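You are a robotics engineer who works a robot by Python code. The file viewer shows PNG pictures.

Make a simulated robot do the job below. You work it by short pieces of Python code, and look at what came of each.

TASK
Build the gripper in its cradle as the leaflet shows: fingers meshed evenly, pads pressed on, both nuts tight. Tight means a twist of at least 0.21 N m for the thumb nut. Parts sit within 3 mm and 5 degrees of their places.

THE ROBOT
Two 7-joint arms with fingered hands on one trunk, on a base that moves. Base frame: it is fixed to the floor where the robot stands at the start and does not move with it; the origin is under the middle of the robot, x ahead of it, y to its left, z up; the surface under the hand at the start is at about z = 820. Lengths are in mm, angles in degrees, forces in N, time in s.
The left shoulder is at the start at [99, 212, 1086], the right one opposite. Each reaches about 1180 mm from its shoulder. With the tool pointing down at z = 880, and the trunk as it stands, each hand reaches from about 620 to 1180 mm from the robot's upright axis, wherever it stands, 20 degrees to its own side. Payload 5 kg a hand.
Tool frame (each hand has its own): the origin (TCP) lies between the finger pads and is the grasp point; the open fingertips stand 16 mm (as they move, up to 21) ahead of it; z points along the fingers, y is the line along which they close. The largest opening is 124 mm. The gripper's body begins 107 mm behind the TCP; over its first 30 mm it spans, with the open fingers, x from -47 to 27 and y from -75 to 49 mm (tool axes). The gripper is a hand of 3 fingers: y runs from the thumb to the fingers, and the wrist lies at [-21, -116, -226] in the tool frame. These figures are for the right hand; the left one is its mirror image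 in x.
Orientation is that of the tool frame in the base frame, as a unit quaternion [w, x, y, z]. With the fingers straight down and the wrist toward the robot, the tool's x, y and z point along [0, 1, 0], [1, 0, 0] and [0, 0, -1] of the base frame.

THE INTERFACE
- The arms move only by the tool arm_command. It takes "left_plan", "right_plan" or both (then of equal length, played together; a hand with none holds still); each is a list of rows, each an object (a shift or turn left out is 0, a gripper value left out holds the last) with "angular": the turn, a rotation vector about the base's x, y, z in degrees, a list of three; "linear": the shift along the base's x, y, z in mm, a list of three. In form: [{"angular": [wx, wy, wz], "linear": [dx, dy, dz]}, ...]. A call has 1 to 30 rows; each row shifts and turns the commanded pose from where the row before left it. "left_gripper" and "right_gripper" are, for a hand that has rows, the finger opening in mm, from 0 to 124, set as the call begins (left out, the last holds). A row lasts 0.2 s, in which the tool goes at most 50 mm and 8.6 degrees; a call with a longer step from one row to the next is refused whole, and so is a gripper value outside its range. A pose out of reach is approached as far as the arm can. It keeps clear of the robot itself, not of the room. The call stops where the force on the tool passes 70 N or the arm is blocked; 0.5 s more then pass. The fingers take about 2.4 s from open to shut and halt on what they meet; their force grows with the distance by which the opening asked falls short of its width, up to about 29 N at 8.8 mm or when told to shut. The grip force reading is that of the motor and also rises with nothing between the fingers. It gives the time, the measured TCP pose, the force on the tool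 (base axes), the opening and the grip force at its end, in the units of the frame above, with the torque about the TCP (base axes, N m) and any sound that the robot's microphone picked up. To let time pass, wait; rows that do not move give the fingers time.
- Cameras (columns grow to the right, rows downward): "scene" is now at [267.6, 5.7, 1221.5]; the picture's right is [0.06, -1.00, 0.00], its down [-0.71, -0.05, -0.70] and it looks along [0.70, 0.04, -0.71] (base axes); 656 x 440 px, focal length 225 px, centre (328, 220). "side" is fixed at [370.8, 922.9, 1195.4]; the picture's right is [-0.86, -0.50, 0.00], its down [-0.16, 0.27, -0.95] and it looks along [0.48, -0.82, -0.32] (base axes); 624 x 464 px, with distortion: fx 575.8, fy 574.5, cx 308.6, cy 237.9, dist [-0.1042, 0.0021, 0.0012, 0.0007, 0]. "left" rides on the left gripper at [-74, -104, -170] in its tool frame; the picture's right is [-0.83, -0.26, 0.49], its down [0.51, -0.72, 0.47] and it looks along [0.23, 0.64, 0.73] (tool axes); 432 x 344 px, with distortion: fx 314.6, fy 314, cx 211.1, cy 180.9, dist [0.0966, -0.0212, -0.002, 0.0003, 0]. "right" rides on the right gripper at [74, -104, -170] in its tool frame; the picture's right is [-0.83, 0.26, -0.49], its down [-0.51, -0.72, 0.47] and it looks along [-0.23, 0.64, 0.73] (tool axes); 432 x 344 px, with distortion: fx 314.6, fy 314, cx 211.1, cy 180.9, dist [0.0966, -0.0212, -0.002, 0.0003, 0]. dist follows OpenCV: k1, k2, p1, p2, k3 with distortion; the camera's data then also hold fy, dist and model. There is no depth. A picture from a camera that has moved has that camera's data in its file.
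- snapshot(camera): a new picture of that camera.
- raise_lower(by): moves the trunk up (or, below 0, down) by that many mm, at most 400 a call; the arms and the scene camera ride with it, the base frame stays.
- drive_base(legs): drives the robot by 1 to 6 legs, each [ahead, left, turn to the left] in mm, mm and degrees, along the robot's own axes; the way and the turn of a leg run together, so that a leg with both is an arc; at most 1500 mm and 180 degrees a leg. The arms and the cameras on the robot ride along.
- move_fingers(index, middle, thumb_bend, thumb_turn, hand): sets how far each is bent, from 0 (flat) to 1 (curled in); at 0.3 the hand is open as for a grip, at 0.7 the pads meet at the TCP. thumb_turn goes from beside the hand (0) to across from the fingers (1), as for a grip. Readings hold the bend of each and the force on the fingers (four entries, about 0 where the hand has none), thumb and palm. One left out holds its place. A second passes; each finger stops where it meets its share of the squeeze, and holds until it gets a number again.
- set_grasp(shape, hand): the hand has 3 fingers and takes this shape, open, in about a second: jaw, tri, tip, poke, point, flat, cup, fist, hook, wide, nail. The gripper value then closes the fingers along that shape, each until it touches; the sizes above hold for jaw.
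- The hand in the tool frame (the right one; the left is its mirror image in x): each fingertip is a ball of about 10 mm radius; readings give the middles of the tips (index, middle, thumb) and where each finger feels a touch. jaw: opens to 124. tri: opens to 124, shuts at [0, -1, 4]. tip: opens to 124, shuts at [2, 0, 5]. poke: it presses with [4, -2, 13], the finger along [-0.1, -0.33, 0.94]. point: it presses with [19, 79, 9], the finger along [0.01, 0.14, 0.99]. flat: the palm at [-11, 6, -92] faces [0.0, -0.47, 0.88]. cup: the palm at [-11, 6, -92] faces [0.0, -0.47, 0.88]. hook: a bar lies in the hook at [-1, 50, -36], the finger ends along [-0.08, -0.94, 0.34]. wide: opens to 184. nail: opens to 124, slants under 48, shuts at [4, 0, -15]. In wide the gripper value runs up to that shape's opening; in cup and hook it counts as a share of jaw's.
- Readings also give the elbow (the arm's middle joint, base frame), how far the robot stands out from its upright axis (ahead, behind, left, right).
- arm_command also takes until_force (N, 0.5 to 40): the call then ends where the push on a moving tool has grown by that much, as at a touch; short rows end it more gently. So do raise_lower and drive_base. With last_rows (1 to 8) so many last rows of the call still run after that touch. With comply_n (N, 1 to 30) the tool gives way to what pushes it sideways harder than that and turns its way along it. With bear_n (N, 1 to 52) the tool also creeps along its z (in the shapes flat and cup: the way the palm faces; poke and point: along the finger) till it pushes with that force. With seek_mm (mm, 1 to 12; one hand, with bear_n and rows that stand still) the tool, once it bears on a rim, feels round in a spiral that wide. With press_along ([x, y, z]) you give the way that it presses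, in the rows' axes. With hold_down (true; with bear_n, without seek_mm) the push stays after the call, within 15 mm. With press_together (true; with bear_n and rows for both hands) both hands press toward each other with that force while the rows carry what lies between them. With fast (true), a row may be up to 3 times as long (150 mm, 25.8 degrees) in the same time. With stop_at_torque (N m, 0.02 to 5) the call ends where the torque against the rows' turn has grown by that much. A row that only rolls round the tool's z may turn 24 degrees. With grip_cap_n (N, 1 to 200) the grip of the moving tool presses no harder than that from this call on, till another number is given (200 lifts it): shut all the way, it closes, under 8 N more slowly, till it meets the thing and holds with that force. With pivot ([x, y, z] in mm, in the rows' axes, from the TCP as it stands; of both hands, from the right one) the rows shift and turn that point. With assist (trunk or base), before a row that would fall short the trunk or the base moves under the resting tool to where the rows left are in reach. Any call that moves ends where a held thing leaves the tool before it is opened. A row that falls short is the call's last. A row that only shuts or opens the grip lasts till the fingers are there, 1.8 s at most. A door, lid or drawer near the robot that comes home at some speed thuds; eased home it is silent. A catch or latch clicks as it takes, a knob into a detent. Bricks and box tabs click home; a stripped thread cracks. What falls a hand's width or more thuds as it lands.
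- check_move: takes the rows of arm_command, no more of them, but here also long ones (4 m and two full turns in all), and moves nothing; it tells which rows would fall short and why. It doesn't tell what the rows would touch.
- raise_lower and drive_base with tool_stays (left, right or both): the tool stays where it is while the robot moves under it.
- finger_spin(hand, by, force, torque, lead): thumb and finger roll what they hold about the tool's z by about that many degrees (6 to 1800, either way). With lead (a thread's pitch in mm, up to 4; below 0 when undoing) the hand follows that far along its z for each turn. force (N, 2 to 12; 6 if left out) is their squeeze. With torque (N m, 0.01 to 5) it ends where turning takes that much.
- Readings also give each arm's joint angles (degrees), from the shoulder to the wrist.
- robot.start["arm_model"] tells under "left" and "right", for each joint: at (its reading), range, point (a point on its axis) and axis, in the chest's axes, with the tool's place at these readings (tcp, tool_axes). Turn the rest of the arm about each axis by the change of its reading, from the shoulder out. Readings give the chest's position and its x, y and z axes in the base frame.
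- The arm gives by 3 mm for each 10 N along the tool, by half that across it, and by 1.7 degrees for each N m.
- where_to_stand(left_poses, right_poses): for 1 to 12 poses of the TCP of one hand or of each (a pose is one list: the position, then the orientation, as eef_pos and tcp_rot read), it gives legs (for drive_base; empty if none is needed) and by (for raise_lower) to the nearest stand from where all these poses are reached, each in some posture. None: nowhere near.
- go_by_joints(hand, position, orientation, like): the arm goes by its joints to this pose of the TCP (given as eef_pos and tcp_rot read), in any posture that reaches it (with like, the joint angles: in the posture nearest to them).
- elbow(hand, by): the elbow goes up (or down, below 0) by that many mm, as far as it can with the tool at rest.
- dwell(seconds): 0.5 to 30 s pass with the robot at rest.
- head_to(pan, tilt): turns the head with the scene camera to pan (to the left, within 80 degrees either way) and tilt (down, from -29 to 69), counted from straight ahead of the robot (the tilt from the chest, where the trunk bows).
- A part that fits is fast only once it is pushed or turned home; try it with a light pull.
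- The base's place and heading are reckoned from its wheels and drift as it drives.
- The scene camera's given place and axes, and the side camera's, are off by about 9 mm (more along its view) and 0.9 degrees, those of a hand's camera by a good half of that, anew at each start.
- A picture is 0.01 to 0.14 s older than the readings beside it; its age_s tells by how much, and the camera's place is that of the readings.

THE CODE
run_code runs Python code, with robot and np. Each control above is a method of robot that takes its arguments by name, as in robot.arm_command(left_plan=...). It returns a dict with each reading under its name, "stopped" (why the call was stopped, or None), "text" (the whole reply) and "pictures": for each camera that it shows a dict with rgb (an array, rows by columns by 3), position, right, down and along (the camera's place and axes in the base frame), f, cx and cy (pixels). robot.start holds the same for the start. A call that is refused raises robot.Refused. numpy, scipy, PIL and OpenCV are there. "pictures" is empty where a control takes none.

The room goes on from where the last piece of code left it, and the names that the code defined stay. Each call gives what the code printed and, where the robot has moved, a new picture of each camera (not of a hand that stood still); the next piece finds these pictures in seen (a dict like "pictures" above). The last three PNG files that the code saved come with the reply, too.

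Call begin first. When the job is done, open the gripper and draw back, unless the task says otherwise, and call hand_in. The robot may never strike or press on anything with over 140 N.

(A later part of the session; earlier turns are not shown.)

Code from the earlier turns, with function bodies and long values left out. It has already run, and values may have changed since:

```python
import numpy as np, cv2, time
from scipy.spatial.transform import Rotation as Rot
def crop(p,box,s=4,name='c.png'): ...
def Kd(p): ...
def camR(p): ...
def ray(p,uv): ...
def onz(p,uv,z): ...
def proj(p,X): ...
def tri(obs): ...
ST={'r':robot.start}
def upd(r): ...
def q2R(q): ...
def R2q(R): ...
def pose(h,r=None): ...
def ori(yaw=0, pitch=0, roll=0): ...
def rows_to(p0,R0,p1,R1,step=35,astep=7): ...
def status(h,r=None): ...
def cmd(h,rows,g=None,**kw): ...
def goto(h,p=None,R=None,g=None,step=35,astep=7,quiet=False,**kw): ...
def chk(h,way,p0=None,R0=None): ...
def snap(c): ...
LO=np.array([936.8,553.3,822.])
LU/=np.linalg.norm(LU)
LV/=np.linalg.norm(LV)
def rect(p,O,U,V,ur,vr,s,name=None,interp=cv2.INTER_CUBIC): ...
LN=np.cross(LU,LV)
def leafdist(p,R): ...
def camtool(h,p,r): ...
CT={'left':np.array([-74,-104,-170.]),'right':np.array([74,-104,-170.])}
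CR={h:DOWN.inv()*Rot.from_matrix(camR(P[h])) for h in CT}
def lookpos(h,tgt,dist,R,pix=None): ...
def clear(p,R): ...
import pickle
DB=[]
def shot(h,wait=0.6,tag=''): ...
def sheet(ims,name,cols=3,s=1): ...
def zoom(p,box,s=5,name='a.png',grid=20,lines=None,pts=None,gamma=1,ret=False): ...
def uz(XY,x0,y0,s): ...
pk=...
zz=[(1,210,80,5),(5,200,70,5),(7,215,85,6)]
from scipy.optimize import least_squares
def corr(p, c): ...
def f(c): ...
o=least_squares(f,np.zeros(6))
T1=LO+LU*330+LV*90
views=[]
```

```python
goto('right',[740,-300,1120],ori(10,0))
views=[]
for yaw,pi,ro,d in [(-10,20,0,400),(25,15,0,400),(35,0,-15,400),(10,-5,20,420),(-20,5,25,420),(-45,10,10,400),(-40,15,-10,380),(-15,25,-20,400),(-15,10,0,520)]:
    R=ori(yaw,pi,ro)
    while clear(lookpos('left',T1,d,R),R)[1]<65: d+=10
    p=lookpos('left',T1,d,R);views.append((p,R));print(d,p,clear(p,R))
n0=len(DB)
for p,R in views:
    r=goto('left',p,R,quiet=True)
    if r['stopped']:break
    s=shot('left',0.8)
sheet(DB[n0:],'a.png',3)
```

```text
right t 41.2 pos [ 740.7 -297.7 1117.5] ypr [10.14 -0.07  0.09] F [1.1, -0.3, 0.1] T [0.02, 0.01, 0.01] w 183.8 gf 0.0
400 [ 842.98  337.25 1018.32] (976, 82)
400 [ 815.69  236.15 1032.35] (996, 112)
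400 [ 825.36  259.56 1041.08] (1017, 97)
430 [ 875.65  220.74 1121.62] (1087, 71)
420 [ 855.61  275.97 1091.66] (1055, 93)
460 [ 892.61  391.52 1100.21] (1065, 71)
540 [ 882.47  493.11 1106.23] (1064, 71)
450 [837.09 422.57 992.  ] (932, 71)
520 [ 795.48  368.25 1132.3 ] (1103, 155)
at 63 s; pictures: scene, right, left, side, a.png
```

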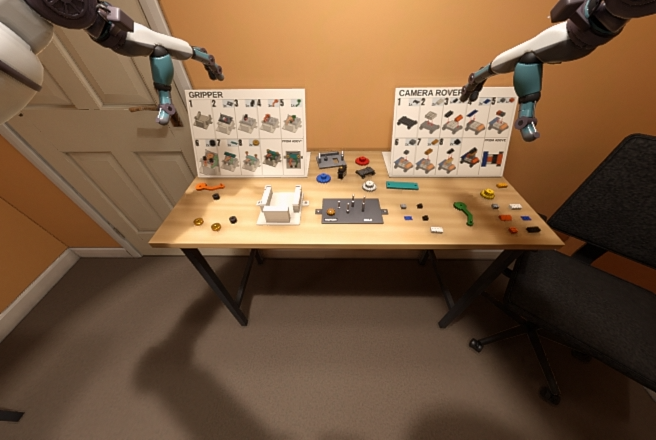

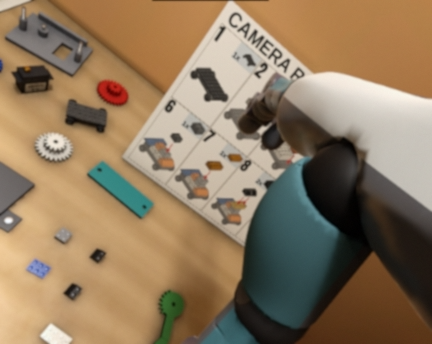

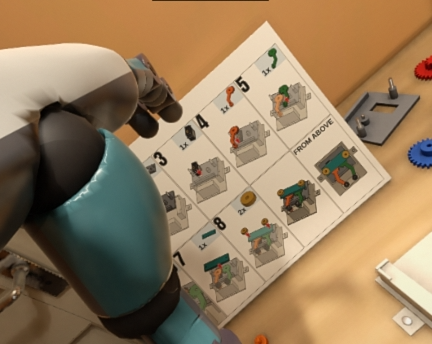

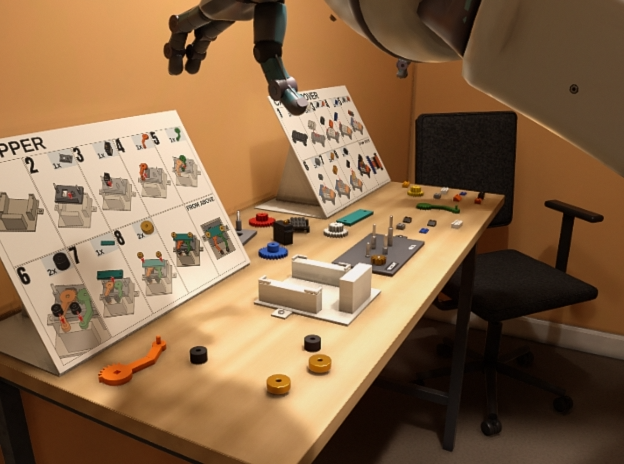

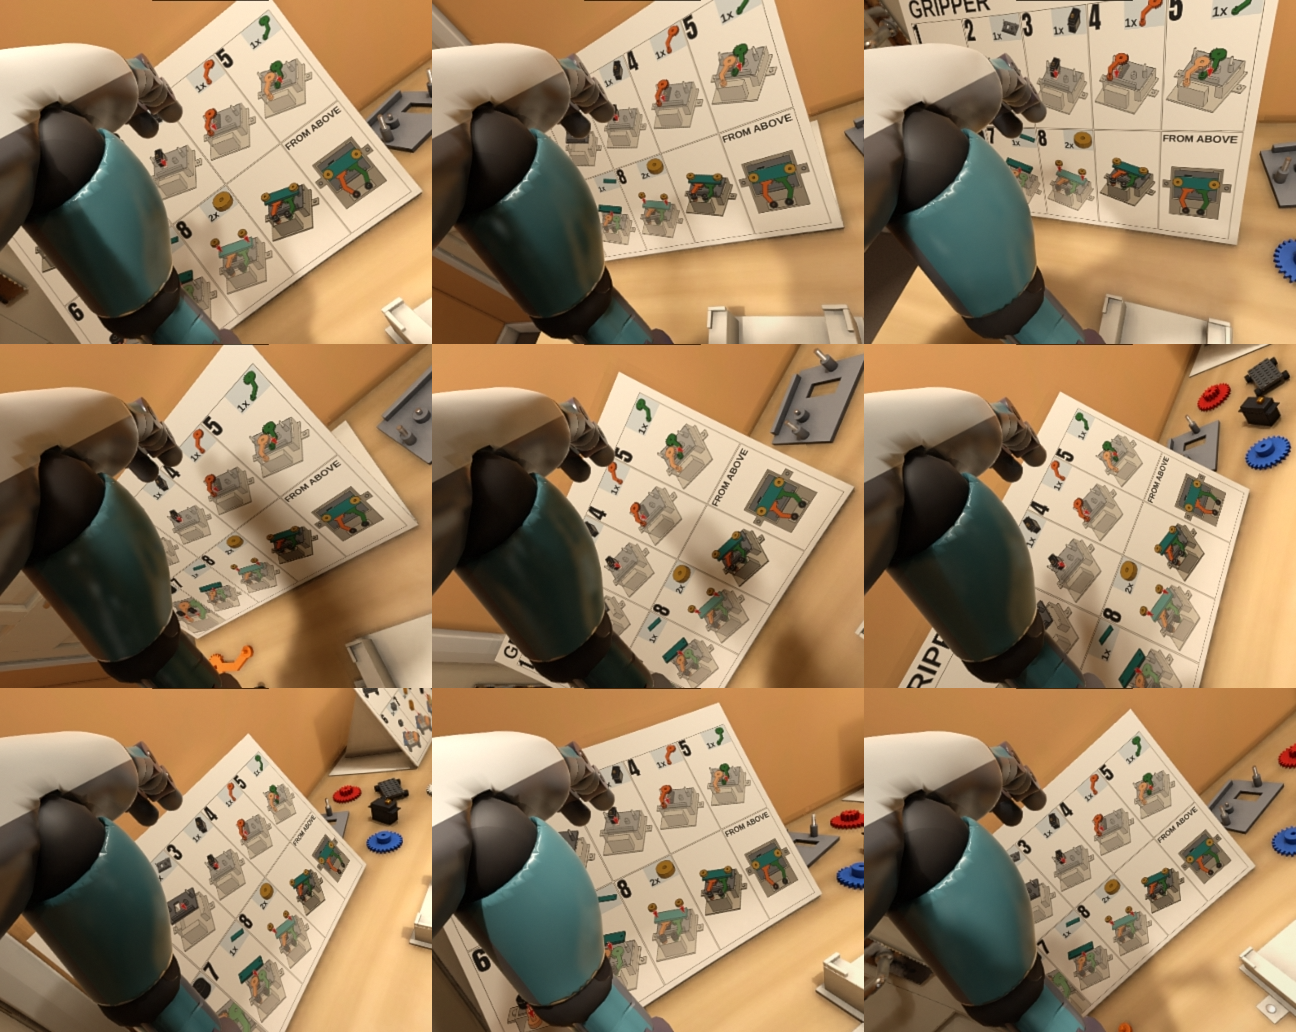

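```python
goto('left',[680,620,1120],ori(0,0))
views=[]
for tg,yaw,pi,ro,d in [(T1,20,15,0,420),(T1,45,15,0,420),(T1,10,20,15,420),(T1,0,5,15,420),(T1,30,0,-20,420),(T1,55,0,-15,420),(T1,25,10,0,520),
   ([775,190,850],30,0,0,360),([775,190,850],55,0,0,340),([775,190,850],80,0,0,340),([775,190,850],80,-15,-10,340),([775,190,850],55,-20,10,340),([775,190,850],30,-22,0,340),([775,190,850],5,-10,0,360)]:
    R=ori(yaw,pi,ro)
    while clear(lookpos('right',tg,d,R),R)[1]<65: d+=10
    p=lookpos('right',tg,d,R);views.append((p,R));print(d,p,clear(p,R))
chk('right',[([780,-50,1120],ori(20,5))]+views)
```

```text
left t 64.9 pos [ 682.5  619.6 1120.2] ypr [-0.   -0.08 -0.41] F [0.4, 0.2, -0.7] T [-0.01, 0.04, 0.0] w 184.1 gf 0.1
420 [ 861.03   88.89 1046.19] (1010, 84)
470 [ 905.69   19.11 1079.32] (1043, 68)
420 [ 844.73   70.24 1004.6 ] (954, 86)
420 [ 851.49   98.17 1045.73] (1015, 84)
420 [ 890.12  147.16 1103.3 ] (1077, 67)
470 [ 923.43   84.59 1141.6 ] (1118, 72)
520 [ 823.89   52.2  1133.  ] (1104, 147)
360 [734.47  71.07 980.16] (965, 162)
340 [794.46  74.4  963.49] (948, 118)
340 [841.49  93.46 963.49] (948, 110)
340 [827.01 132.03 993.37] (949, 124)
340 [831.59  95.25 970.17] (919, 74)
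340 [785.87 101.3  986.51] (939, 106)
360 [711.96 101.44 994.6 ] (964, 184)
every row is in reach
right fingertips at the last pose, as now bent (base frame): [[811.0, 118.0, 998.0], [813.0, 93.0, 997.0], [612.0, 91.0, 1034.0]]
at 65 s; pictures: scene, left, side
```

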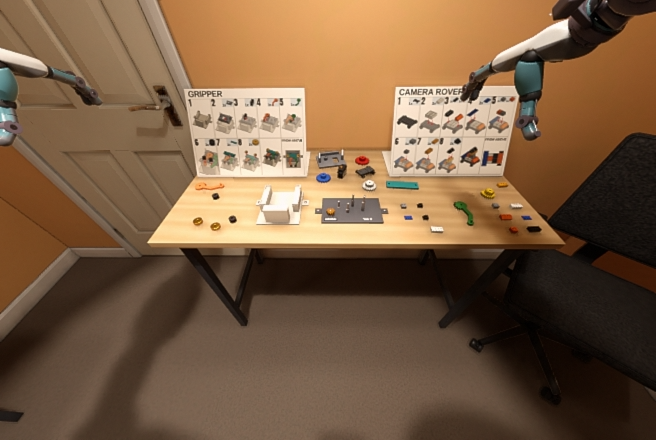

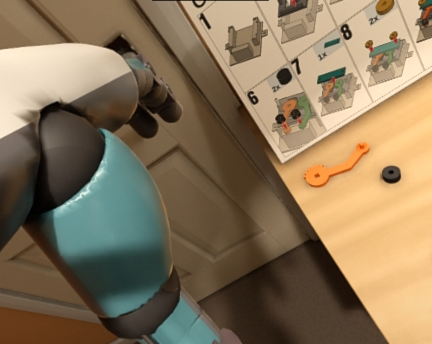

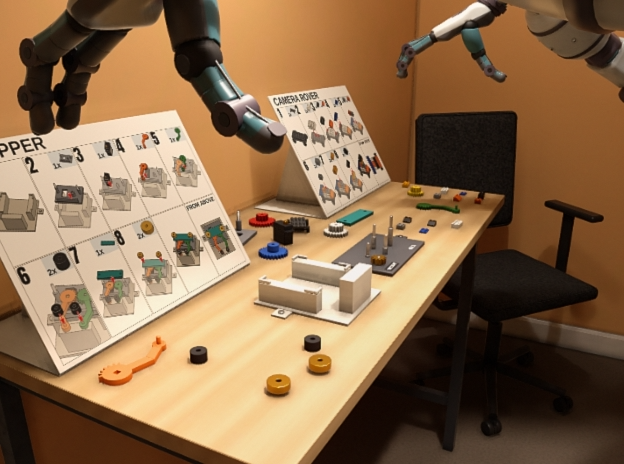

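```python
n1=len(DB)
goto('right',[780,-50,1120],ori(20,5))
for p,R in views:
    r=goto('right',p,R,quiet=True)
    if r['stopped']:break
    s=shot('right',0.8); print(s['tcp']-p,ST['r']['right_elbow'])
sheet(DB[n1:],'a.png',4)
```

```text
right t 67.1 pos [ 778.5  -50.  1122.2] ypr [19.81  5.21  0.16] F [0.7, 0.0, 0.2] T [-0.01, 0.04, -0.01] w 183.8 gf 0.0
[-1.23 -1.09 -1.19] [524.4, -357.7, 1071.8]
[ 0.31 -0.31 -0.52] [514.6, -405.3, 1094.0]
[0.47 1.26 0.3 ] [483.9, -399.3, 999.9]
[-0.29 -0.67  0.27] [529.3, -333.0, 1052.9]
[ 0.08 -1.06 -0.1 ] [564.3, -227.3, 1176.0]
[0.47 1.11 0.8 ] [556.1, -283.8, 1175.8]
[-0.29 -0.3   1.3 ] [528.9, -380.8, 1117.0]
[-0.47 -0.47  1.44] [503.1, -395.5, 1044.2]
[ 0.24  1.5  -1.69] [510.5, -378.8, 1043.2]
[-0.69 -1.56 -0.99] [534.7, -321.7, 1061.8]
[ 0.19 -1.73 -0.07] [554.0, -264.4, 1120.2]
[0.11 0.15 0.73] [552.1, -268.9, 1109.0]
[-0.97  1.    0.09] [555.3, -288.0, 1123.2]
[1.34 0.96 0.4 ] [539.6, -337.9, 1105.7]
at 98 s; pictures: scene, right, side, a.png
```

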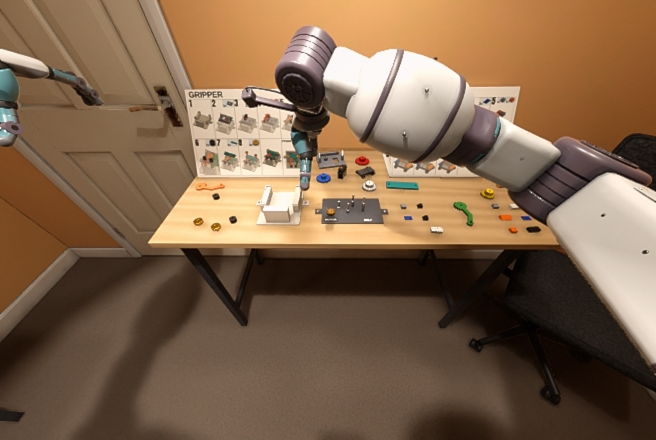

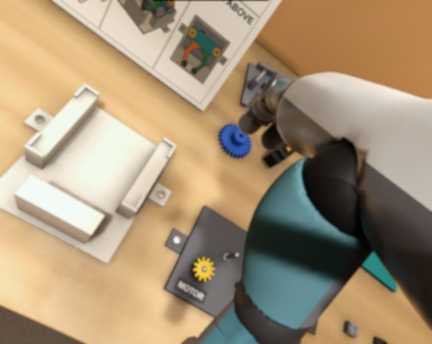

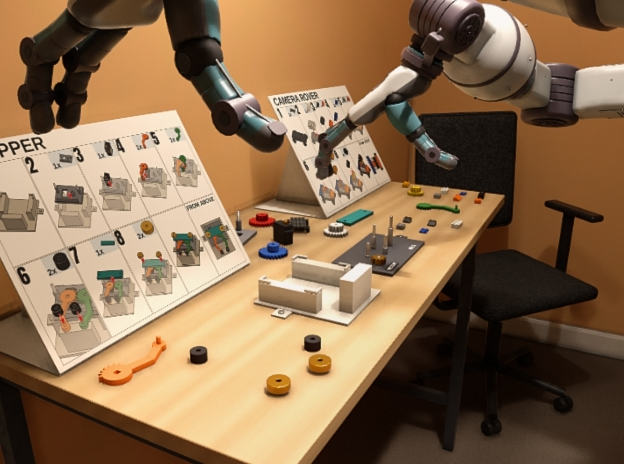

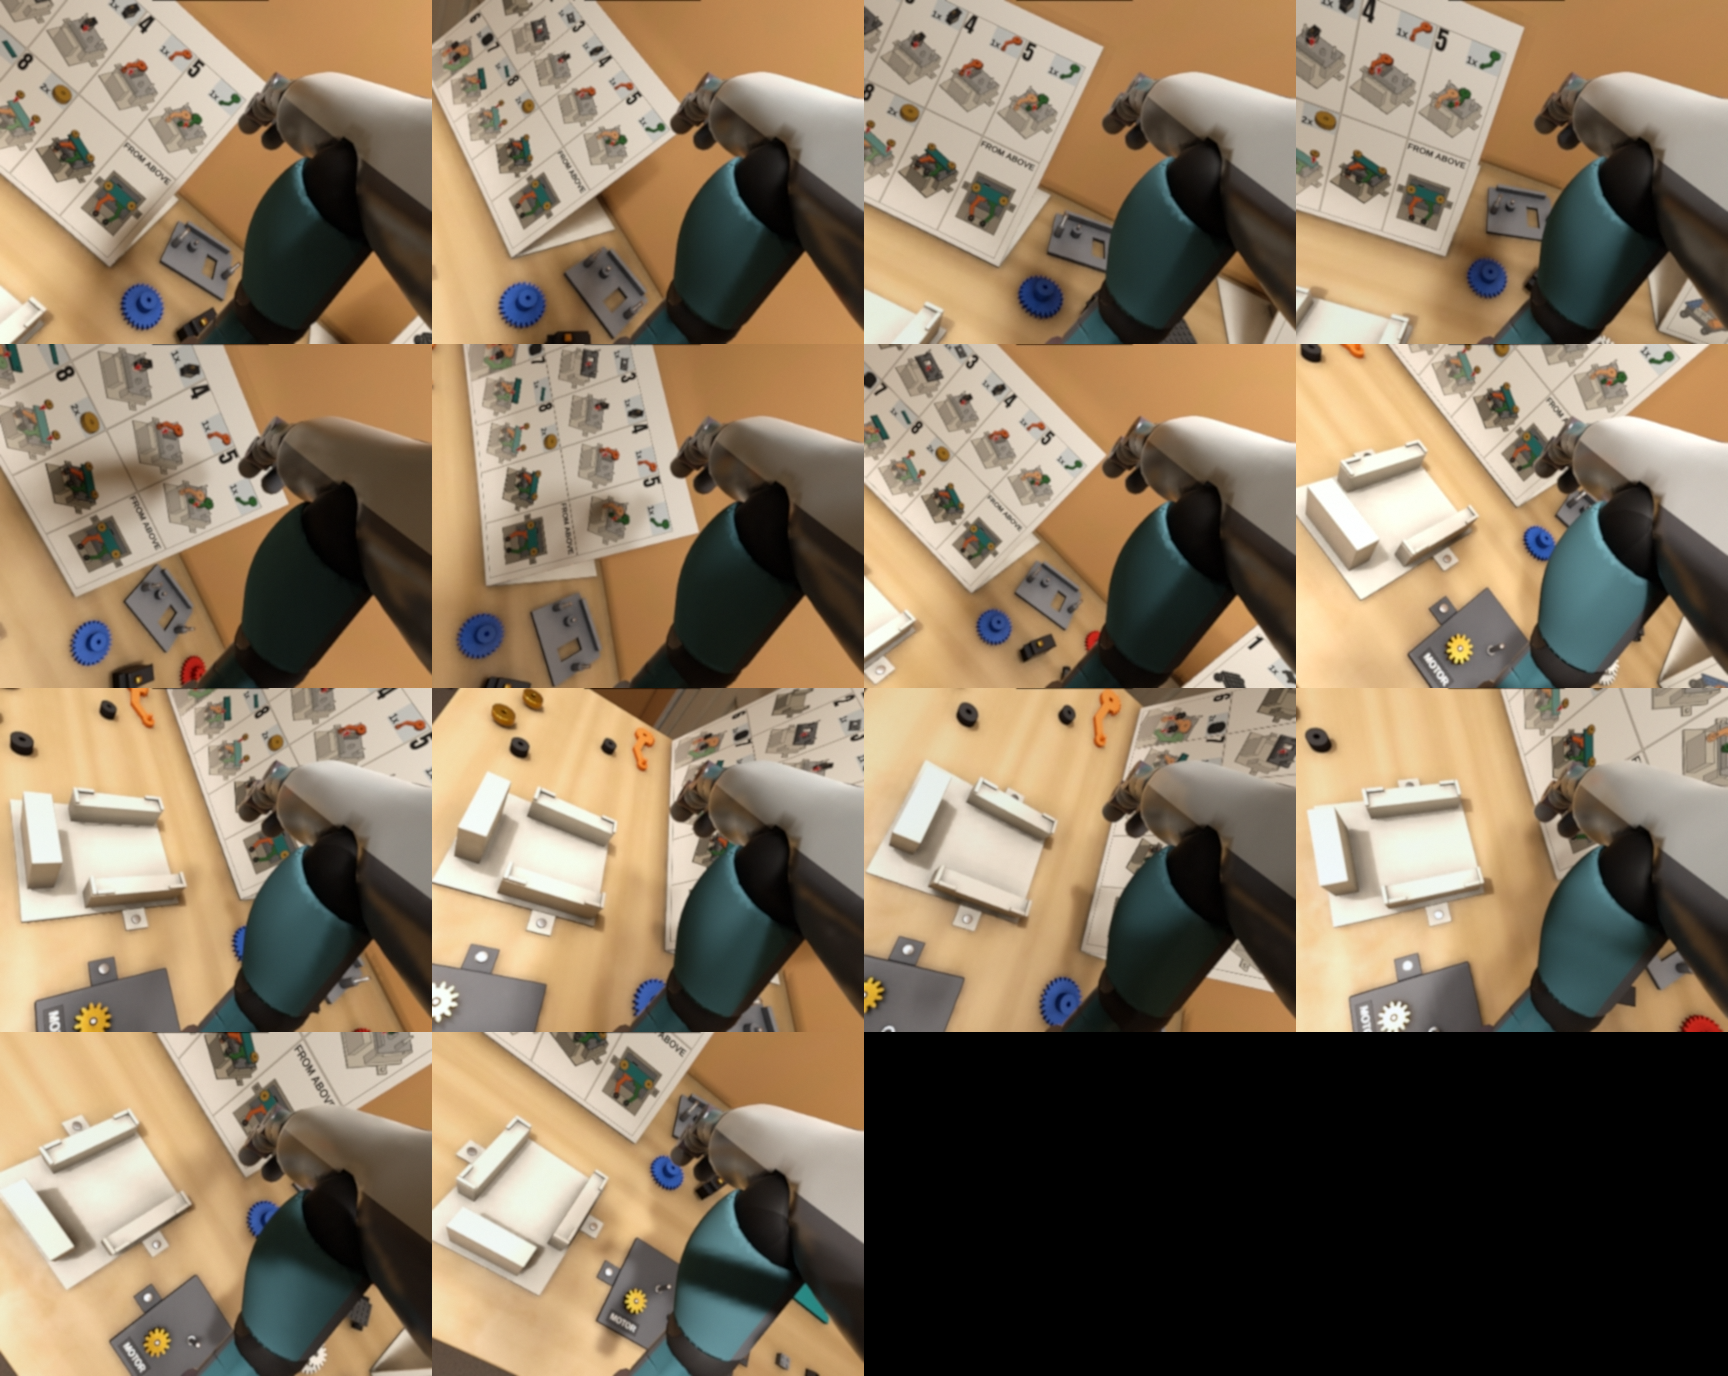

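```python
pickle.dump(DB,open('db.pkl','wb'))
def handmask(h):
    m=np.full((344,432),255,'u1')
    if h=='left': pl=[(0,38),(100,36),(147,48),(189,110),(184,130),(160,144),(162,160),(180,230),(186,280),(217,322),(248,332),(248,344),(98,344),(93,310),(58,282),(13,218),(0,235)]
    else: pl=[(432,90),(330,65),(270,70),(232,120),(238,142),(262,160),(262,178),(240,230),(230,285),(198,330),(175,336),(175,344),(432,344)]
    cv2.fillPoly(m,[np.array(pl,'i4')],0); m[:3]=0;m[-2:]=0;m[:,:2]=0;m[:,-2:]=0; return m
HM={h:handmask(h) for h in CT}
CC={'left':o.x.copy(),'right':np.zeros(6)}
PL=np.zeros(3)
def plane(pl):
    Rr=Rot.from_rotvec(LU*pl[0]+LV*pl[1],degrees=True)
    return LO+LU*300+LV*120+LN*pl[2]-Rr.apply(LU*300+LV*120),Rr.apply(LU),Rr.apply(LV)
SC=1.6
def rectn(p):
    q=corr(p,CC[p['h']]); O,U,V=plane(PL)
    g=cv2.cvtColor(rect(q,O,U,V,(-20,450),(-20,320),SC),cv2.COLOR_RGB2GRAY).astype('f4')
    q['rgb']=HM[p['h']]; m=rect(q,O,U,V,(-20,450),(-20,320),SC,interp=cv2.INTER_NEAREST)>0
    g=np.log(g+10); g=cv2.GaussianBlur(g,(0,0),1.5)-cv2.GaussianBlur(g,(0,0),7)
    return g,m
def matchall(ref,sr,thr=0.7):
    g0,m0=ref; obs=[]; hw=24; ids=[]
    for y in range(70,g0.shape[0]-70,26):
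        for x in range(70,g0.shape[1]-70,26):
            t=g0[y-hw:y+hw+1,x-hw:x+hw+1]
            if not m0[y-hw-6:y+hw+7,x-hw-6:x+hw+7].all(): continue
            u,v=-20+x/SC,320-y/SC
            if not(20<u<402 and 18<v<275): continue
            gx=np.gradient(t);A=np.array([[np.mean(a*b) for a in gx] for b in gx])
            if np.linalg.eigvalsh(A)[0]>6e-5: ids.append((x,y))
    O,U,V=plane(PL)
    for i,p in enumerate(DB):
        if p['h'] not in CT: continue
        g,m=rectn(p); q=corr(p,CC[p['h']])
        for j,(x,y) in enumerate(ids):
            t=g0[y-hw:y+hw+1,x-hw:x+hw+1]; w=g[y-hw-sr:y+hw+sr+1,x-hw-sr:x+hw+sr+1]
            c=cv2.matchTemplate(w,t,cv2.TM_CCOEFF_NORMED); _,mx,_,(a,b)=cv2.minMaxLoc(c)
            if mx<thr or a in(0,2*sr) or b in(0,2*sr): continue
            xx,yy=x+a-sr,y+b-sr
            if not m[max(yy-hw-4,0):yy+hw+5,max(xx-hw-4,0):xx+hw+5].all(): continue
            dx=(c[b,a-1]-c[b,a+1])/(2*(c[b,a-1]-2*c[b,a]+c[b,a+1])); dy=(c[b-1,a]-c[b+1,a])/(2*(c[b-1,a]-2*c[b,a]+c[b+1,a]))
            X=O+U*(-20+(xx+dx)/SC)+V*(320-(yy+dy)/SC)
            obs.append((i,j,*proj(q,X)[0]))
    return np.array(obs),ids
def normpts(p,uv):
    K,d=Kd(p); n=cv2.undistortPoints(np.array(uv,float).reshape(-1,1,2),K,d)[:,0]; return np.c_[n,np.ones(len(n))]
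def ba(obs,posefn=None,verbose=True,fs=0.5):
    I=obs[:,0].astype(int);J=obs[:,1].astype(int)
    N=np.zeros((len(obs),3))
    for i in set(I): N[I==i]=normpts(DB[i],obs[I==i,2:])
    W=np.ones(len(obs))
    def f(x):
        O,U,V=plane(x[12:15]); n=np.cross(U,V); uv=np.zeros((len(obs),2))
        for i in set(I):
            p=DB[i] if posefn is None else posefn(DB[i])
            q=corr(p,x[:6] if p['h']=='left' else x[6:12]); d=N[I==i]@camR(q).T; c=q['position']
            X=c+d*(((O-c)@n)/(d@n))[:,None]-O; uv[I==i]=np.c_[X@U,X@V]
        m=np.c_[np.bincount(J,uv[:,0]*W),np.bincount(J,uv[:,1]*W)]/np.maximum(np.bincount(J,W),1e-9)[:,None]
        return (uv-m[J])
    x=np.r_[CC['left'],CC['right'],PL]
    for it in range(4):
        x=least_squares(lambda x:(f(x)*np.sqrt(W)[:,None]).ravel(),x).x
        e=np.linalg.norm(f(x),axis=1); W[:]=1/(1+(e/max(2*np.median(e),fs))**2)
    e=f(x)
    if verbose:
        print(x,'med',np.median(np.linalg.norm(e,axis=1)),len(obs))
    return x,e,I
for it,sr in enumerate((36,12,6)):
    obs,ids=matchall(rectn(DB[12] if it==0 else DB[10]),sr)
    x,e,I=ba(obs); CC={'left':x[:6],'right':x[6:12]};PL=x[12:]
for i in sorted(set(I)): print(i,(I==i).sum(),np.median(e[I==i],0),e[I==i].std(0))
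```

```text
[-0.31 -0.43 -0.41  2.86 11.42  6.85  0.34  0.81 -0.19 -4.3   8.41 -3.47 -7.42 -0.81  2.05] med 1.001254110123983 2994
[-0.29 -0.39 -0.42  2.6  11.52  6.9   0.3   0.75 -0.2  -3.79  8.13 -3.4  -7.41 -0.69  1.87] med 1.0164786526505973 2821
[-0.29 -0.39 -0.41  2.62 11.52  6.91  0.31  0.75 -0.2  -3.79  8.14 -3.38 -7.42 -0.7   1.87] med 1.012471330658717 2820
0 20 [0.98 0.45] [0.1  0.26]
3 1 [-1.37 -0.4 ] [0. 0.]
5 4 [-0.28 -1.04] [0.06 0.07]
6 12 [ 0.01 -2.31] [0.06 0.18]
7 51 [-0.3   0.01] [0.19 0.16]
8 67 [-0.02  0.27] [0.12 0.14]
9 39 [ 1.15 -0.14] [0.13 0.11]
10 165 [-0.18  0.2 ] [0.12 0.22]
11 151 [-0.77  0.32] [0.15 0.14]
12 146 [-0.81 -0.21] [0.22 0.13]
13 155 [0.09 0.43] [0.2  0.24]
14 154 [ 0.34 -0.38] [0.12 0.12]
15 158 [-0.95 -1.41] [0.14 0.41]
16 163 [-1.1  1. ] [0.42 0.31]
17 163 [2.81 0.12] [0.22 0.35]
18 165 [ 0.62 -0.86] [0.12 0.14]
19 143 [0.14 1.  ] [0.24 0.16]
20 162 [1.71 0.71] [0.41 0.66]
21 142 [-1.42  1.11] [0.17 0.39]
22 137 [ 0.66 -0.08] [0.41 0.29]
23 149 [ 0.03 -0.52] [0.17 0.19]
24 155 [ 1.08 -0.94] [0.22 0.46]
25 158 [-1.35 -0.44] [0.21 0.27]
26 63 [ 0.04 -0.32] [0.19 0.45]
27 42 [-0.4   0.58] [0.37 0.28]
30 13 [ 0.3  -0.12] [0.33 0.15]
31 17 [-0.94 -1.45] [0.47 0.52]
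32 25 [0.   0.54] [0.12 0.14]
at 98 s; pictures: none, as the robot has not moved
```

```python
r=robot.snapshot(camera='right'); print(list(r.keys())[:8])
for k in range(3):
    r=upd(robot.dwell(seconds=0.5)); s=robot.snapshot(camera='right')['pictures']['right']; print(r['right_eef_pos'],r['right_tcp_rot'],s['position'],s['along'],r['right_joint angles'])
for h in CT:
    A=np.array([camtool(h,p,p['r'])[0] for p in DB if p['h']==h]); B=Rot.concatenate([camtool(h,p,p['r'])[1] for p in DB if p['h']==h])
    CT[h]=A.mean(0); CR[h]=B.mean(); print(h,A.mean(0),A.std(0),(B*CR[h].inv()).as_rotvec(degrees=True).std(0))
def mix(a,b):
    def fn(p):
        h=p['h']; t,R=p['tcp'],q2R(p['q']); Rc=Rot.from_matrix(camR(p)); R2=Rc*CR[h].inv(); t2=p['position']-R2.apply(CT[h])
        tt=t*a+t2*(1-a); RR=Rot.from_rotvec((R*R2.inv()).as_rotvec()*b)*R2
        q=dict(p); q['position']=tt+RR.apply(CT[h]); q['right'],q['down'],q['along']=(RR*CR[h]).as_matrix().T; return q
    return fn
for a,b in((0,0),(1,1),(.5,.5),(1,0),(0,1)):
    print(a,b,end=' '); ba(obs,mix(a,b))
```

```text
['stopped', 'text', 'taken', 'pictures']
[713.3, 102.4, 995.0] [-0.06, 0.672, 0.735, -0.064] [ 633.7  166.8 1180. ] [ 0.52 -0.19 -0.83] [110.4, 19.3, -70.3, 103.1, 56.8, -99.6, 69.6]
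[713.2, 102.4, 995.0] [-0.06, 0.672, 0.735, -0.064] [ 633.6  166.8 1180. ] [ 0.52 -0.19 -0.83] [110.4, 19.3, -70.3, 103.1, 56.8, -99.6, 69.5]
[713.2, 102.4, 995.0] [-0.059, 0.672, 0.735, -0.063] [ 633.7  166.8 1180. ] [ 0.52 -0.19 -0.83] [110.4, 19.3, -70.3, 103.1, 56.8, -99.6, 69.6]
left [ -73.45 -104.37 -170.19] [1.13 0.94 0.68] [0.09 0.09 0.07]
right [  73.17 -104.42 -170.4 ] [0.81 0.79 1.28] [0.09 0.1  0.1 ]
0 0 [-0.29 -0.39 -0.41  2.62 11.52  6.91  0.31  0.75 -0.2  -3.79  8.14 -3.38 -7.42 -0.7   1.87] med 1.0124767328037896 2820
1 1 [-0.06 -0.6  -0.41  2.81 12.32  8.26 -1.03  0.23 -0.26  1.08 -3.63 -2.48 -7.53 -0.87  1.96] med 0.5900363718209884 2820
0.5 0.5 [-0.16 -0.43 -0.4   2.19 11.91  7.59 -0.28  0.4  -0.24 -0.62  2.78 -2.76 -7.46 -0.8   2.02] med 0.6531080765178461 2820
1 0 [-0.35 -0.51 -0.37  2.4  10.25  7.91 -0.56  0.08 -0.28  2.29  0.36 -2.08 -7.55 -0.71  1.66] med 0.599450367211203 2820
0 1 [ 0.05 -0.36 -0.46  2.   13.94  7.47 -0.06  0.78 -0.23 -4.18  4.6  -3.43 -7.38 -0.93  2.38] med 0.9625628200262866 2820
at 100 s; pictures: scene, side
```

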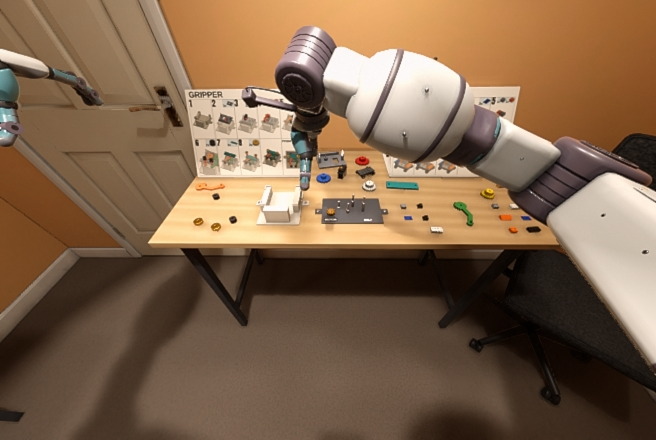

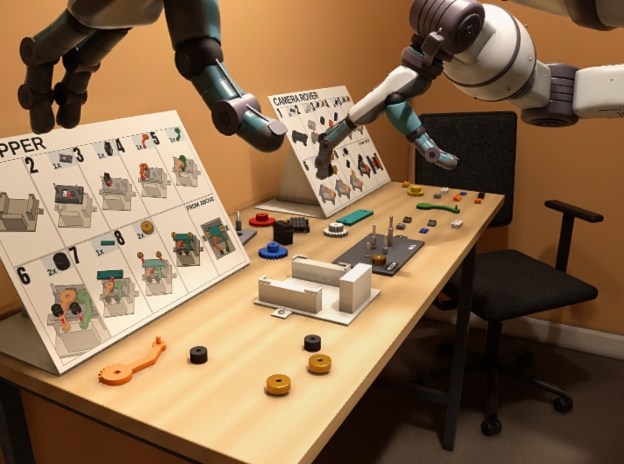

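```python
from scipy.ndimage import map_coordinates
MIX=mix(.75,.6)
x,e,I=ba(obs,MIX); CC={'left':x[:6],'right':x[6:12]};PL=x[12:]
def cal(p):
    if p['h'] in CT: q=corr(MIX(p),CC[p['h']])
    else: q=corr(p,CC.get(p['h'],np.zeros(6)))
    if 'dp' in p: q=corr(q,p['dp'])
    return q
def projf(p,X):
    c=(X-p['position'])@np.array([p['right'],p['down'],p['along']]).T
    d=p.get('dist',np.zeros(5)); x=c[...,0]/c[...,2]; y=c[...,1]/c[...,2]; r2=x*x+y*y; k=1+d[0]*r2+d[1]*r2*r2
    return np.stack([p['f']*(x*k+2*d[2]*x*y+d[3]*(r2+2*x*x))+p['cx'],p.get('fy',p['f'])*(y*k+d[2]*(r2+2*y*y)+2*d[3]*x*y)+p['cy']],-1)
def box(a0,a1,b0,b1,z0,z1,**k): return dict(P=np.array([[a0,b0],[a1,b0],[a1,b1],[a0,b1]],float),z0=z0,z1=z1,**k)
def cyl(a,b,r,z0,z1,n=24,**k):
    t=np.arange(n)*2*np.pi/n; r=r*(1+(np.pi/n)**2/3); return dict(P=np.c_[a+r*np.cos(t),b+r*np.sin(t)],z0=z0,z1=z1,c=(a,b,r),**k)
def place(prs,x,y,z,yaw,rx=0,ry=0):
    R=Rot.from_euler('ZYX',[yaw,ry,rx],degrees=True).as_matrix()
    return [dict(p,R=R,t=np.array([x,y,z],float)) for p in prs]
def edges(prs,cam=None):
    A=[];B=[];T=[]
    for k,p in enumerate(prs):
        Q=p['P'];Q2=np.roll(Q,-1,0);n=len(Q)
        a=[np.c_[Q,np.full(n,p['z1'])],np.c_[Q,np.full(n,p['z0'])]];b=[np.c_[Q2,np.full(n,p['z1'])],np.c_[Q2,np.full(n,p['z0'])]]
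        t=[np.full(n,'t' in p.get('use','tbv')),np.full(n,'b' in p.get('use','tbv'))]
        if 'c' in p:
            cx,cy,r=p['c']; o=(cam-p['t'])@p['R']; d=o[:2]-(cx,cy); th=np.arctan2(d[1],d[0]); al=np.arccos(min(r/np.linalg.norm(d),1))
            V=np.array([[cx+r*np.cos(th+s*al),cy+r*np.sin(th+s*al)] for s in(1,-1)])
        else: V=Q
        a.append(np.c_[V,np.full(len(V),p['z0'])]);b.append(np.c_[V,np.full(len(V),p['z1'])]);t.append(np.full(len(V),'v' in p.get('use','tbv') and not p.get('hole')or(p.get('hole') and 'c' not in p and 'v' in p.get('use','tbv'))))
        A.append(np.vstack(a)@p['R'].T+p['t']);B.append(np.vstack(b)@p['R'].T+p['t']);T.append(np.concatenate(t).astype(bool))
    return np.vstack(A),np.vstack(B),np.concatenate(T)
def inside(p,X,eps):
    L=(X-p['t'])@p['R']; m=(L[...,2]>p['z0']+eps)&(L[...,2]<p['z1']-eps)
    lo=p['P'].min(0)+eps;hi=p['P'].max(0)-eps
    m&=(L[...,0]>lo[0])&(L[...,0]<hi[0])&(L[...,1]>lo[1])&(L[...,1]<hi[1])
    if 'c' in p: m&=np.hypot(L[...,0]-p['c'][0],L[...,1]-p['c'][1])<p['c'][2]*0.97-eps
    elif p.get('poly') and m.any():
        im=np.zeros((int((hi[1]-lo[1])*10)+40,int((hi[0]-lo[0])*10)+40),'u1'); cv2.fillPoly(im,[((p['P']-lo)*10+20).round().astype('i4')],1)
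        im=cv2.erode(im,np.ones((3,3))); l=((L[m][:,:2]-lo)*10+20).round().astype(int); m[m]=im[l[:,1],l[:,0]]>0
    return m
STEPS=np.r_[np.arange(.4,6,.4),np.arange(6,110,1.)]
def visible(prs,X,cam):
    d=cam-X; d/=np.linalg.norm(d,axis=1)[:,None]; Y=X[:,None]+d[:,None]*STEPS[None,:,None]
    occ=np.zeros(Y.shape[:2],bool)
    for p in prs:
        if p.get('hole'): occ&=~inside(p,Y,-0.05)
        elif not p.get('ghost'): occ|=inside(p,Y,0.05)
    return ~occ.any(1)
def samples(prs,q,sp=3.):
    A,B,T=edges(prs,q['position']); L=np.linalg.norm(projf(q,A)-projf(q,B),axis=1); n=np.clip((L/sp).astype(int),1,80)
    E=np.repeat(np.arange(len(A)),n); s=np.concatenate([(np.arange(k)+.5)/k for k in n]); X=A[E]+(B-A)[E]*s[:,None]
    uv=projf(q,X); H,W=q['rgb'].shape[:2]
    ok=(uv[:,0]>3)&(uv[:,0]<W-4)&(uv[:,1]>3)&(uv[:,1]<H-4)&((X-q['position'])@q['along']>30)
    ok[ok]=visible(prs,X[ok],q['position'])
    tg=projf(q,X+(B-A)[E]*1e-3)-uv; tg/=np.linalg.norm(tg,axis=1)[:,None]+1e-12
    return E[ok],s[ok],uv[ok],tg[ok],T[E[ok]]
def findedges(prs,q,sr=3,mask=None,minsep=2.2,thr=5):
    E,s,uv,tg,use=samples(prs,q); nr=np.c_[-tg[:,1],tg[:,0]]
    if len(E)==0: return E,s,uv,nr
    D=uv[None]-uv[:,None]; dn=np.abs((D*nr[:,None]).sum(2)); dt=np.abs((D*tg[:,None]).sum(2)); par=np.abs(tg@tg.T)>.9
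    amb=((dn<minsep)&(dn>.25)&(dt<2)&par&(E[None]!=E[:,None])).any(1)
    ok=use&~amb
    if mask is not None: ok&=mask[uv[:,1].round().astype(int),uv[:,0].round().astype(int)]>0
    E,s,uv,tg,nr=E[ok],s[ok],uv[ok],tg[ok],nr[ok]
    o=np.arange(-sr-1,sr+1.01,.25); Pp=uv[:,None,None]+nr[:,None,None]*o[None,:,None,None]+tg[:,None,None]*np.array([-1,0,1.])[None,None,:,None]
    pr=np.stack([map_coordinates(q['rgb'][...,c].astype('f4'),[Pp[...,1],Pp[...,0]],order=3,mode='nearest').mean(2) for c in range(3)],-1)
    g=np.linalg.norm(pr[:,4:]-pr[:,:-4],axis=2); oo=o[2:-2]
    pk=(g[:,1:-1]>=g[:,:-2])&(g[:,1:-1]>=g[:,2:]); sc=np.where(pk,g[:,1:-1]*np.exp(-.5*(oo[1:-1]/(sr*.7))**2),0); k=sc.argmax(1)+1; ii=np.arange(len(k))
    ok=(sc.max(1)>thr) if len(k) else np.zeros(0,bool)
    den=g[ii,k-1]-2*g[ii,k]+g[ii,k+1]; off=oo[k]+.25*np.clip((g[ii,k-1]-g[ii,k+1])/(2*den-1e-9),-.5,.5)
    return E[ok],s[ok],(uv+nr*off[:,None])[ok],nr[ok]
def eres(prs,q,m):
    E,s,uv,nr=m; A,B,_=edges(prs,q['position']); return ((projf(q,A[E]+(B-A)[E]*s[:,None])-uv)*nr).sum(1)
def overlay(prs,q,s=4,name=None,pad=12,box_=None,gamma=1,draw=True,grid=0):
    E,ss,uv,tg,use=samples(prs,q,sp=1.5)
    if box_ is None:
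        H,W=q['rgb'].shape[:2]
        box_=(max(uv[:,0].min()-pad,0),max(uv[:,1].min()-pad,0),min(uv[:,0].max()+pad,W),min(uv[:,1].max()+pad,H))
    return zoom(q,box_,s,name,grid=grid,pts=uv if draw else None,gamma=gamma)
def fitmodel(fn,par,free,views,srs=(4,2.5,1.5),posefit=False,masks=None,verbose=True,prior=None,fs=.35,**kw):
    par=dict(par); qs=[cal(p) for p in views]; dp=np.zeros((len(qs),6)); nf=len(free); par0=dict(par)
    for sr in srs:
        ms=[findedges(fn(par),corr(q,d),sr,(masks[i] if masks else HM.get(q['h'])),**kw) for i,(q,d) in enumerate(zip(qs,dp))]
        def f(x):
            pp=dict(par,**dict(zip(free,x[:nf]))); prs=fn(pp); D=x[nf:].reshape(-1,6) if posefit else dp
            r=np.concatenate([eres(prs,corr(q,d),m) for q,d,m in zip(qs,D,ms)]); r=np.sign(r)*np.sqrt(np.log1p((r/fs)**2))
            pr=[(pp[k]-par0[k])/(prior or {}).get(k,10.) for k in free]
            return np.r_[r*.5,pr,(D/np.array([.08]*3+[.5]*3)).ravel() if posefit else []]
        o=least_squares(f,np.r_[[par[k] for k in free],dp.ravel() if posefit else []],max_nfev=25,diff_step=None,x_scale=1.)
        par.update(dict(zip(free,o.x[:nf])))
        if posefit: dp=o.x[nf:].reshape(-1,6)
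    prs=fn(par); rs=[eres(prs,corr(q,d),m) for q,d,m in zip(qs,dp,ms)]
    if verbose:
        try: sd=np.sqrt(np.diag(np.linalg.inv(o.jac.T@o.jac)))
        except Exception: sd=np.zeros(len(o.x))
        print(' '.join('%s=%.2f(%.2f)'%(k,par[k],s_) for k,s_ in zip(free,sd))); print(' n',[len(r) for r in rs],'med',np.array([np.median(np.abs(r)) if len(r) else 0 for r in rs]))
    return par,dp
def cradle(p):
    W,A,t,zw,zb,wi=p['W'],p['A'],p['t'],p['zw'],p['zb'],p['wi']
    L=[box(p['f0'],p['f1'],-p['fw'],p['fw'],0,p['ft'],use='t'),box(p['k0'],p['k1'],-p['kw'],p['kw'],p['ft'],p['kz'])]
    for s in(1,-1):
        L.append(box(-A-t,A+t,*sorted((s*wi,s*(W+t))),p['ft'],zw))
        L.append(box(p['ta']-p['tw'],p['ta']+p['tw'],*sorted((s*p['fw'],s*p['tb'])),0,p['ft'],use='t'))
        for u in(1,-1):
            L.append(box(*sorted((u*A,u*(A+t))),*sorted((s*p['bi'],s*(W+t))),zw,zb,use='t'))
            L.append(box(*sorted((u*(A-p['bl']),u*A)),*sorted((s*W,s*(W+t))),zw,zb,use='t'))
    return place(L,p['x'],p['y'],p['z'],p['yaw'])
for k,v in pk.items():
    X,e=tri([(cal(DB[z[0]]),uz(a,*z[1:])) for a,z in zip(v,zz)]); print(k,X,np.abs(e).max())
```

```text
[-0.14 -0.47 -0.4   2.21 11.89  7.89 -0.58  0.33 -0.24  0.18  0.16 -2.66 -7.51 -0.84  2.01] med 0.5586742413408385 2820
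FL [688.71 269.2  825.36] 0.4
FR [695.23 139.36 824.83] 1.1
kBL [716.71 241.01 876.92] 0.8
kFL [695.75 239.77 876.4 ] 0.7
kFR [699.93 168.92 875.05] 1.1
kBR [720.56 170.58 876.55] 1.0
sL [786.75 286.35 827.15] 0.2
bBR [841.66 152.17 861.97] 0.6
bFR [746.07 147.25 860.87] 1.1
bBL [835.95 270.9  861.67] 0.2
bFL [739.91 266.07 862.3 ] 0.4
wRin [746.42 164.36 854.81] 1.1
at 100 s; pictures: none, as the robot has not moved
```

```python
CP=dict(x=791,y=209,z=822,yaw=2.9,W=56.5,A=45,t=3,zw=34,zb=40,wi=42,bi=43,bl=17,f0=-99,f1=50,fw=65,ft=3,k0=-93,k1=-72,kw=35.5,kz=54,ta=0,tw=10,tb=87)
t0=time.time()
CP,dp=fitmodel(cradle,CP,[k for k in CP if k!='ft'],DB[:10],srs=(3,2,1.5),posefit=True); print(time.time()-t0); print(dp)
sheet([overlay(cradle(CP),corr(cal(DB[i]),dp[i]),4,gamma=1.5) for i in(1,5,7,2)],'a.png',2)
```

```text
x=791.66(0.34) y=208.89(0.23) z=822.17(0.57) yaw=2.81(0.03) W=56.86(0.11) A=45.37(0.10) t=3.29(0.07) zw=32.57(0.13) zb=37.72(0.16) wi=42.07(0.08) bi=42.21(0.19) bl=16.46(0.23) f0=-99.52(0.19) f1=53.84(0.14) fw=65.21(0.11) k0=-94.06(0.17) k1=-72.47(0.15) kw=35.67(0.07) kz=52.70(0.16) ta=-0.80(0.14) tw=11.31(0.13) tb=86.92(0.18)
 n [413, 444, 409, 475, 498, 255, 434, 436, 309, 314] med [0.15 0.14 0.14 0.2  0.11 0.1  0.12 0.16 0.14 0.16]
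123.81888341903687
[[-0.05  0.04  0.   -0.28 -0.08 -0.09]
 [-0.07  0.07 -0.   -0.13  0.12 -0.37]
 [-0.06  0.03  0.06 -0.02  0.19 -0.1 ]
 [ 0.02  0.08 -0.09  0.58 -0.95  0.35]
 [-0.   -0.01 -0.   -0.48 -0.21  0.37]
 [ 0.05  0.04 -0.03  0.01 -0.57 -0.03]
 [-0.09 -0.02  0.03 -0.38  0.41 -0.16]
 [ 0.    0.06 -0.02 -0.14  0.34 -0.09]
 [ 0.   -0.01  0.02 -0.58 -0.01  0.24]
 [-0.06  0.07 -0.05  0.46 -0.07  0.09]]
at 100 s; pictures: a.png
```

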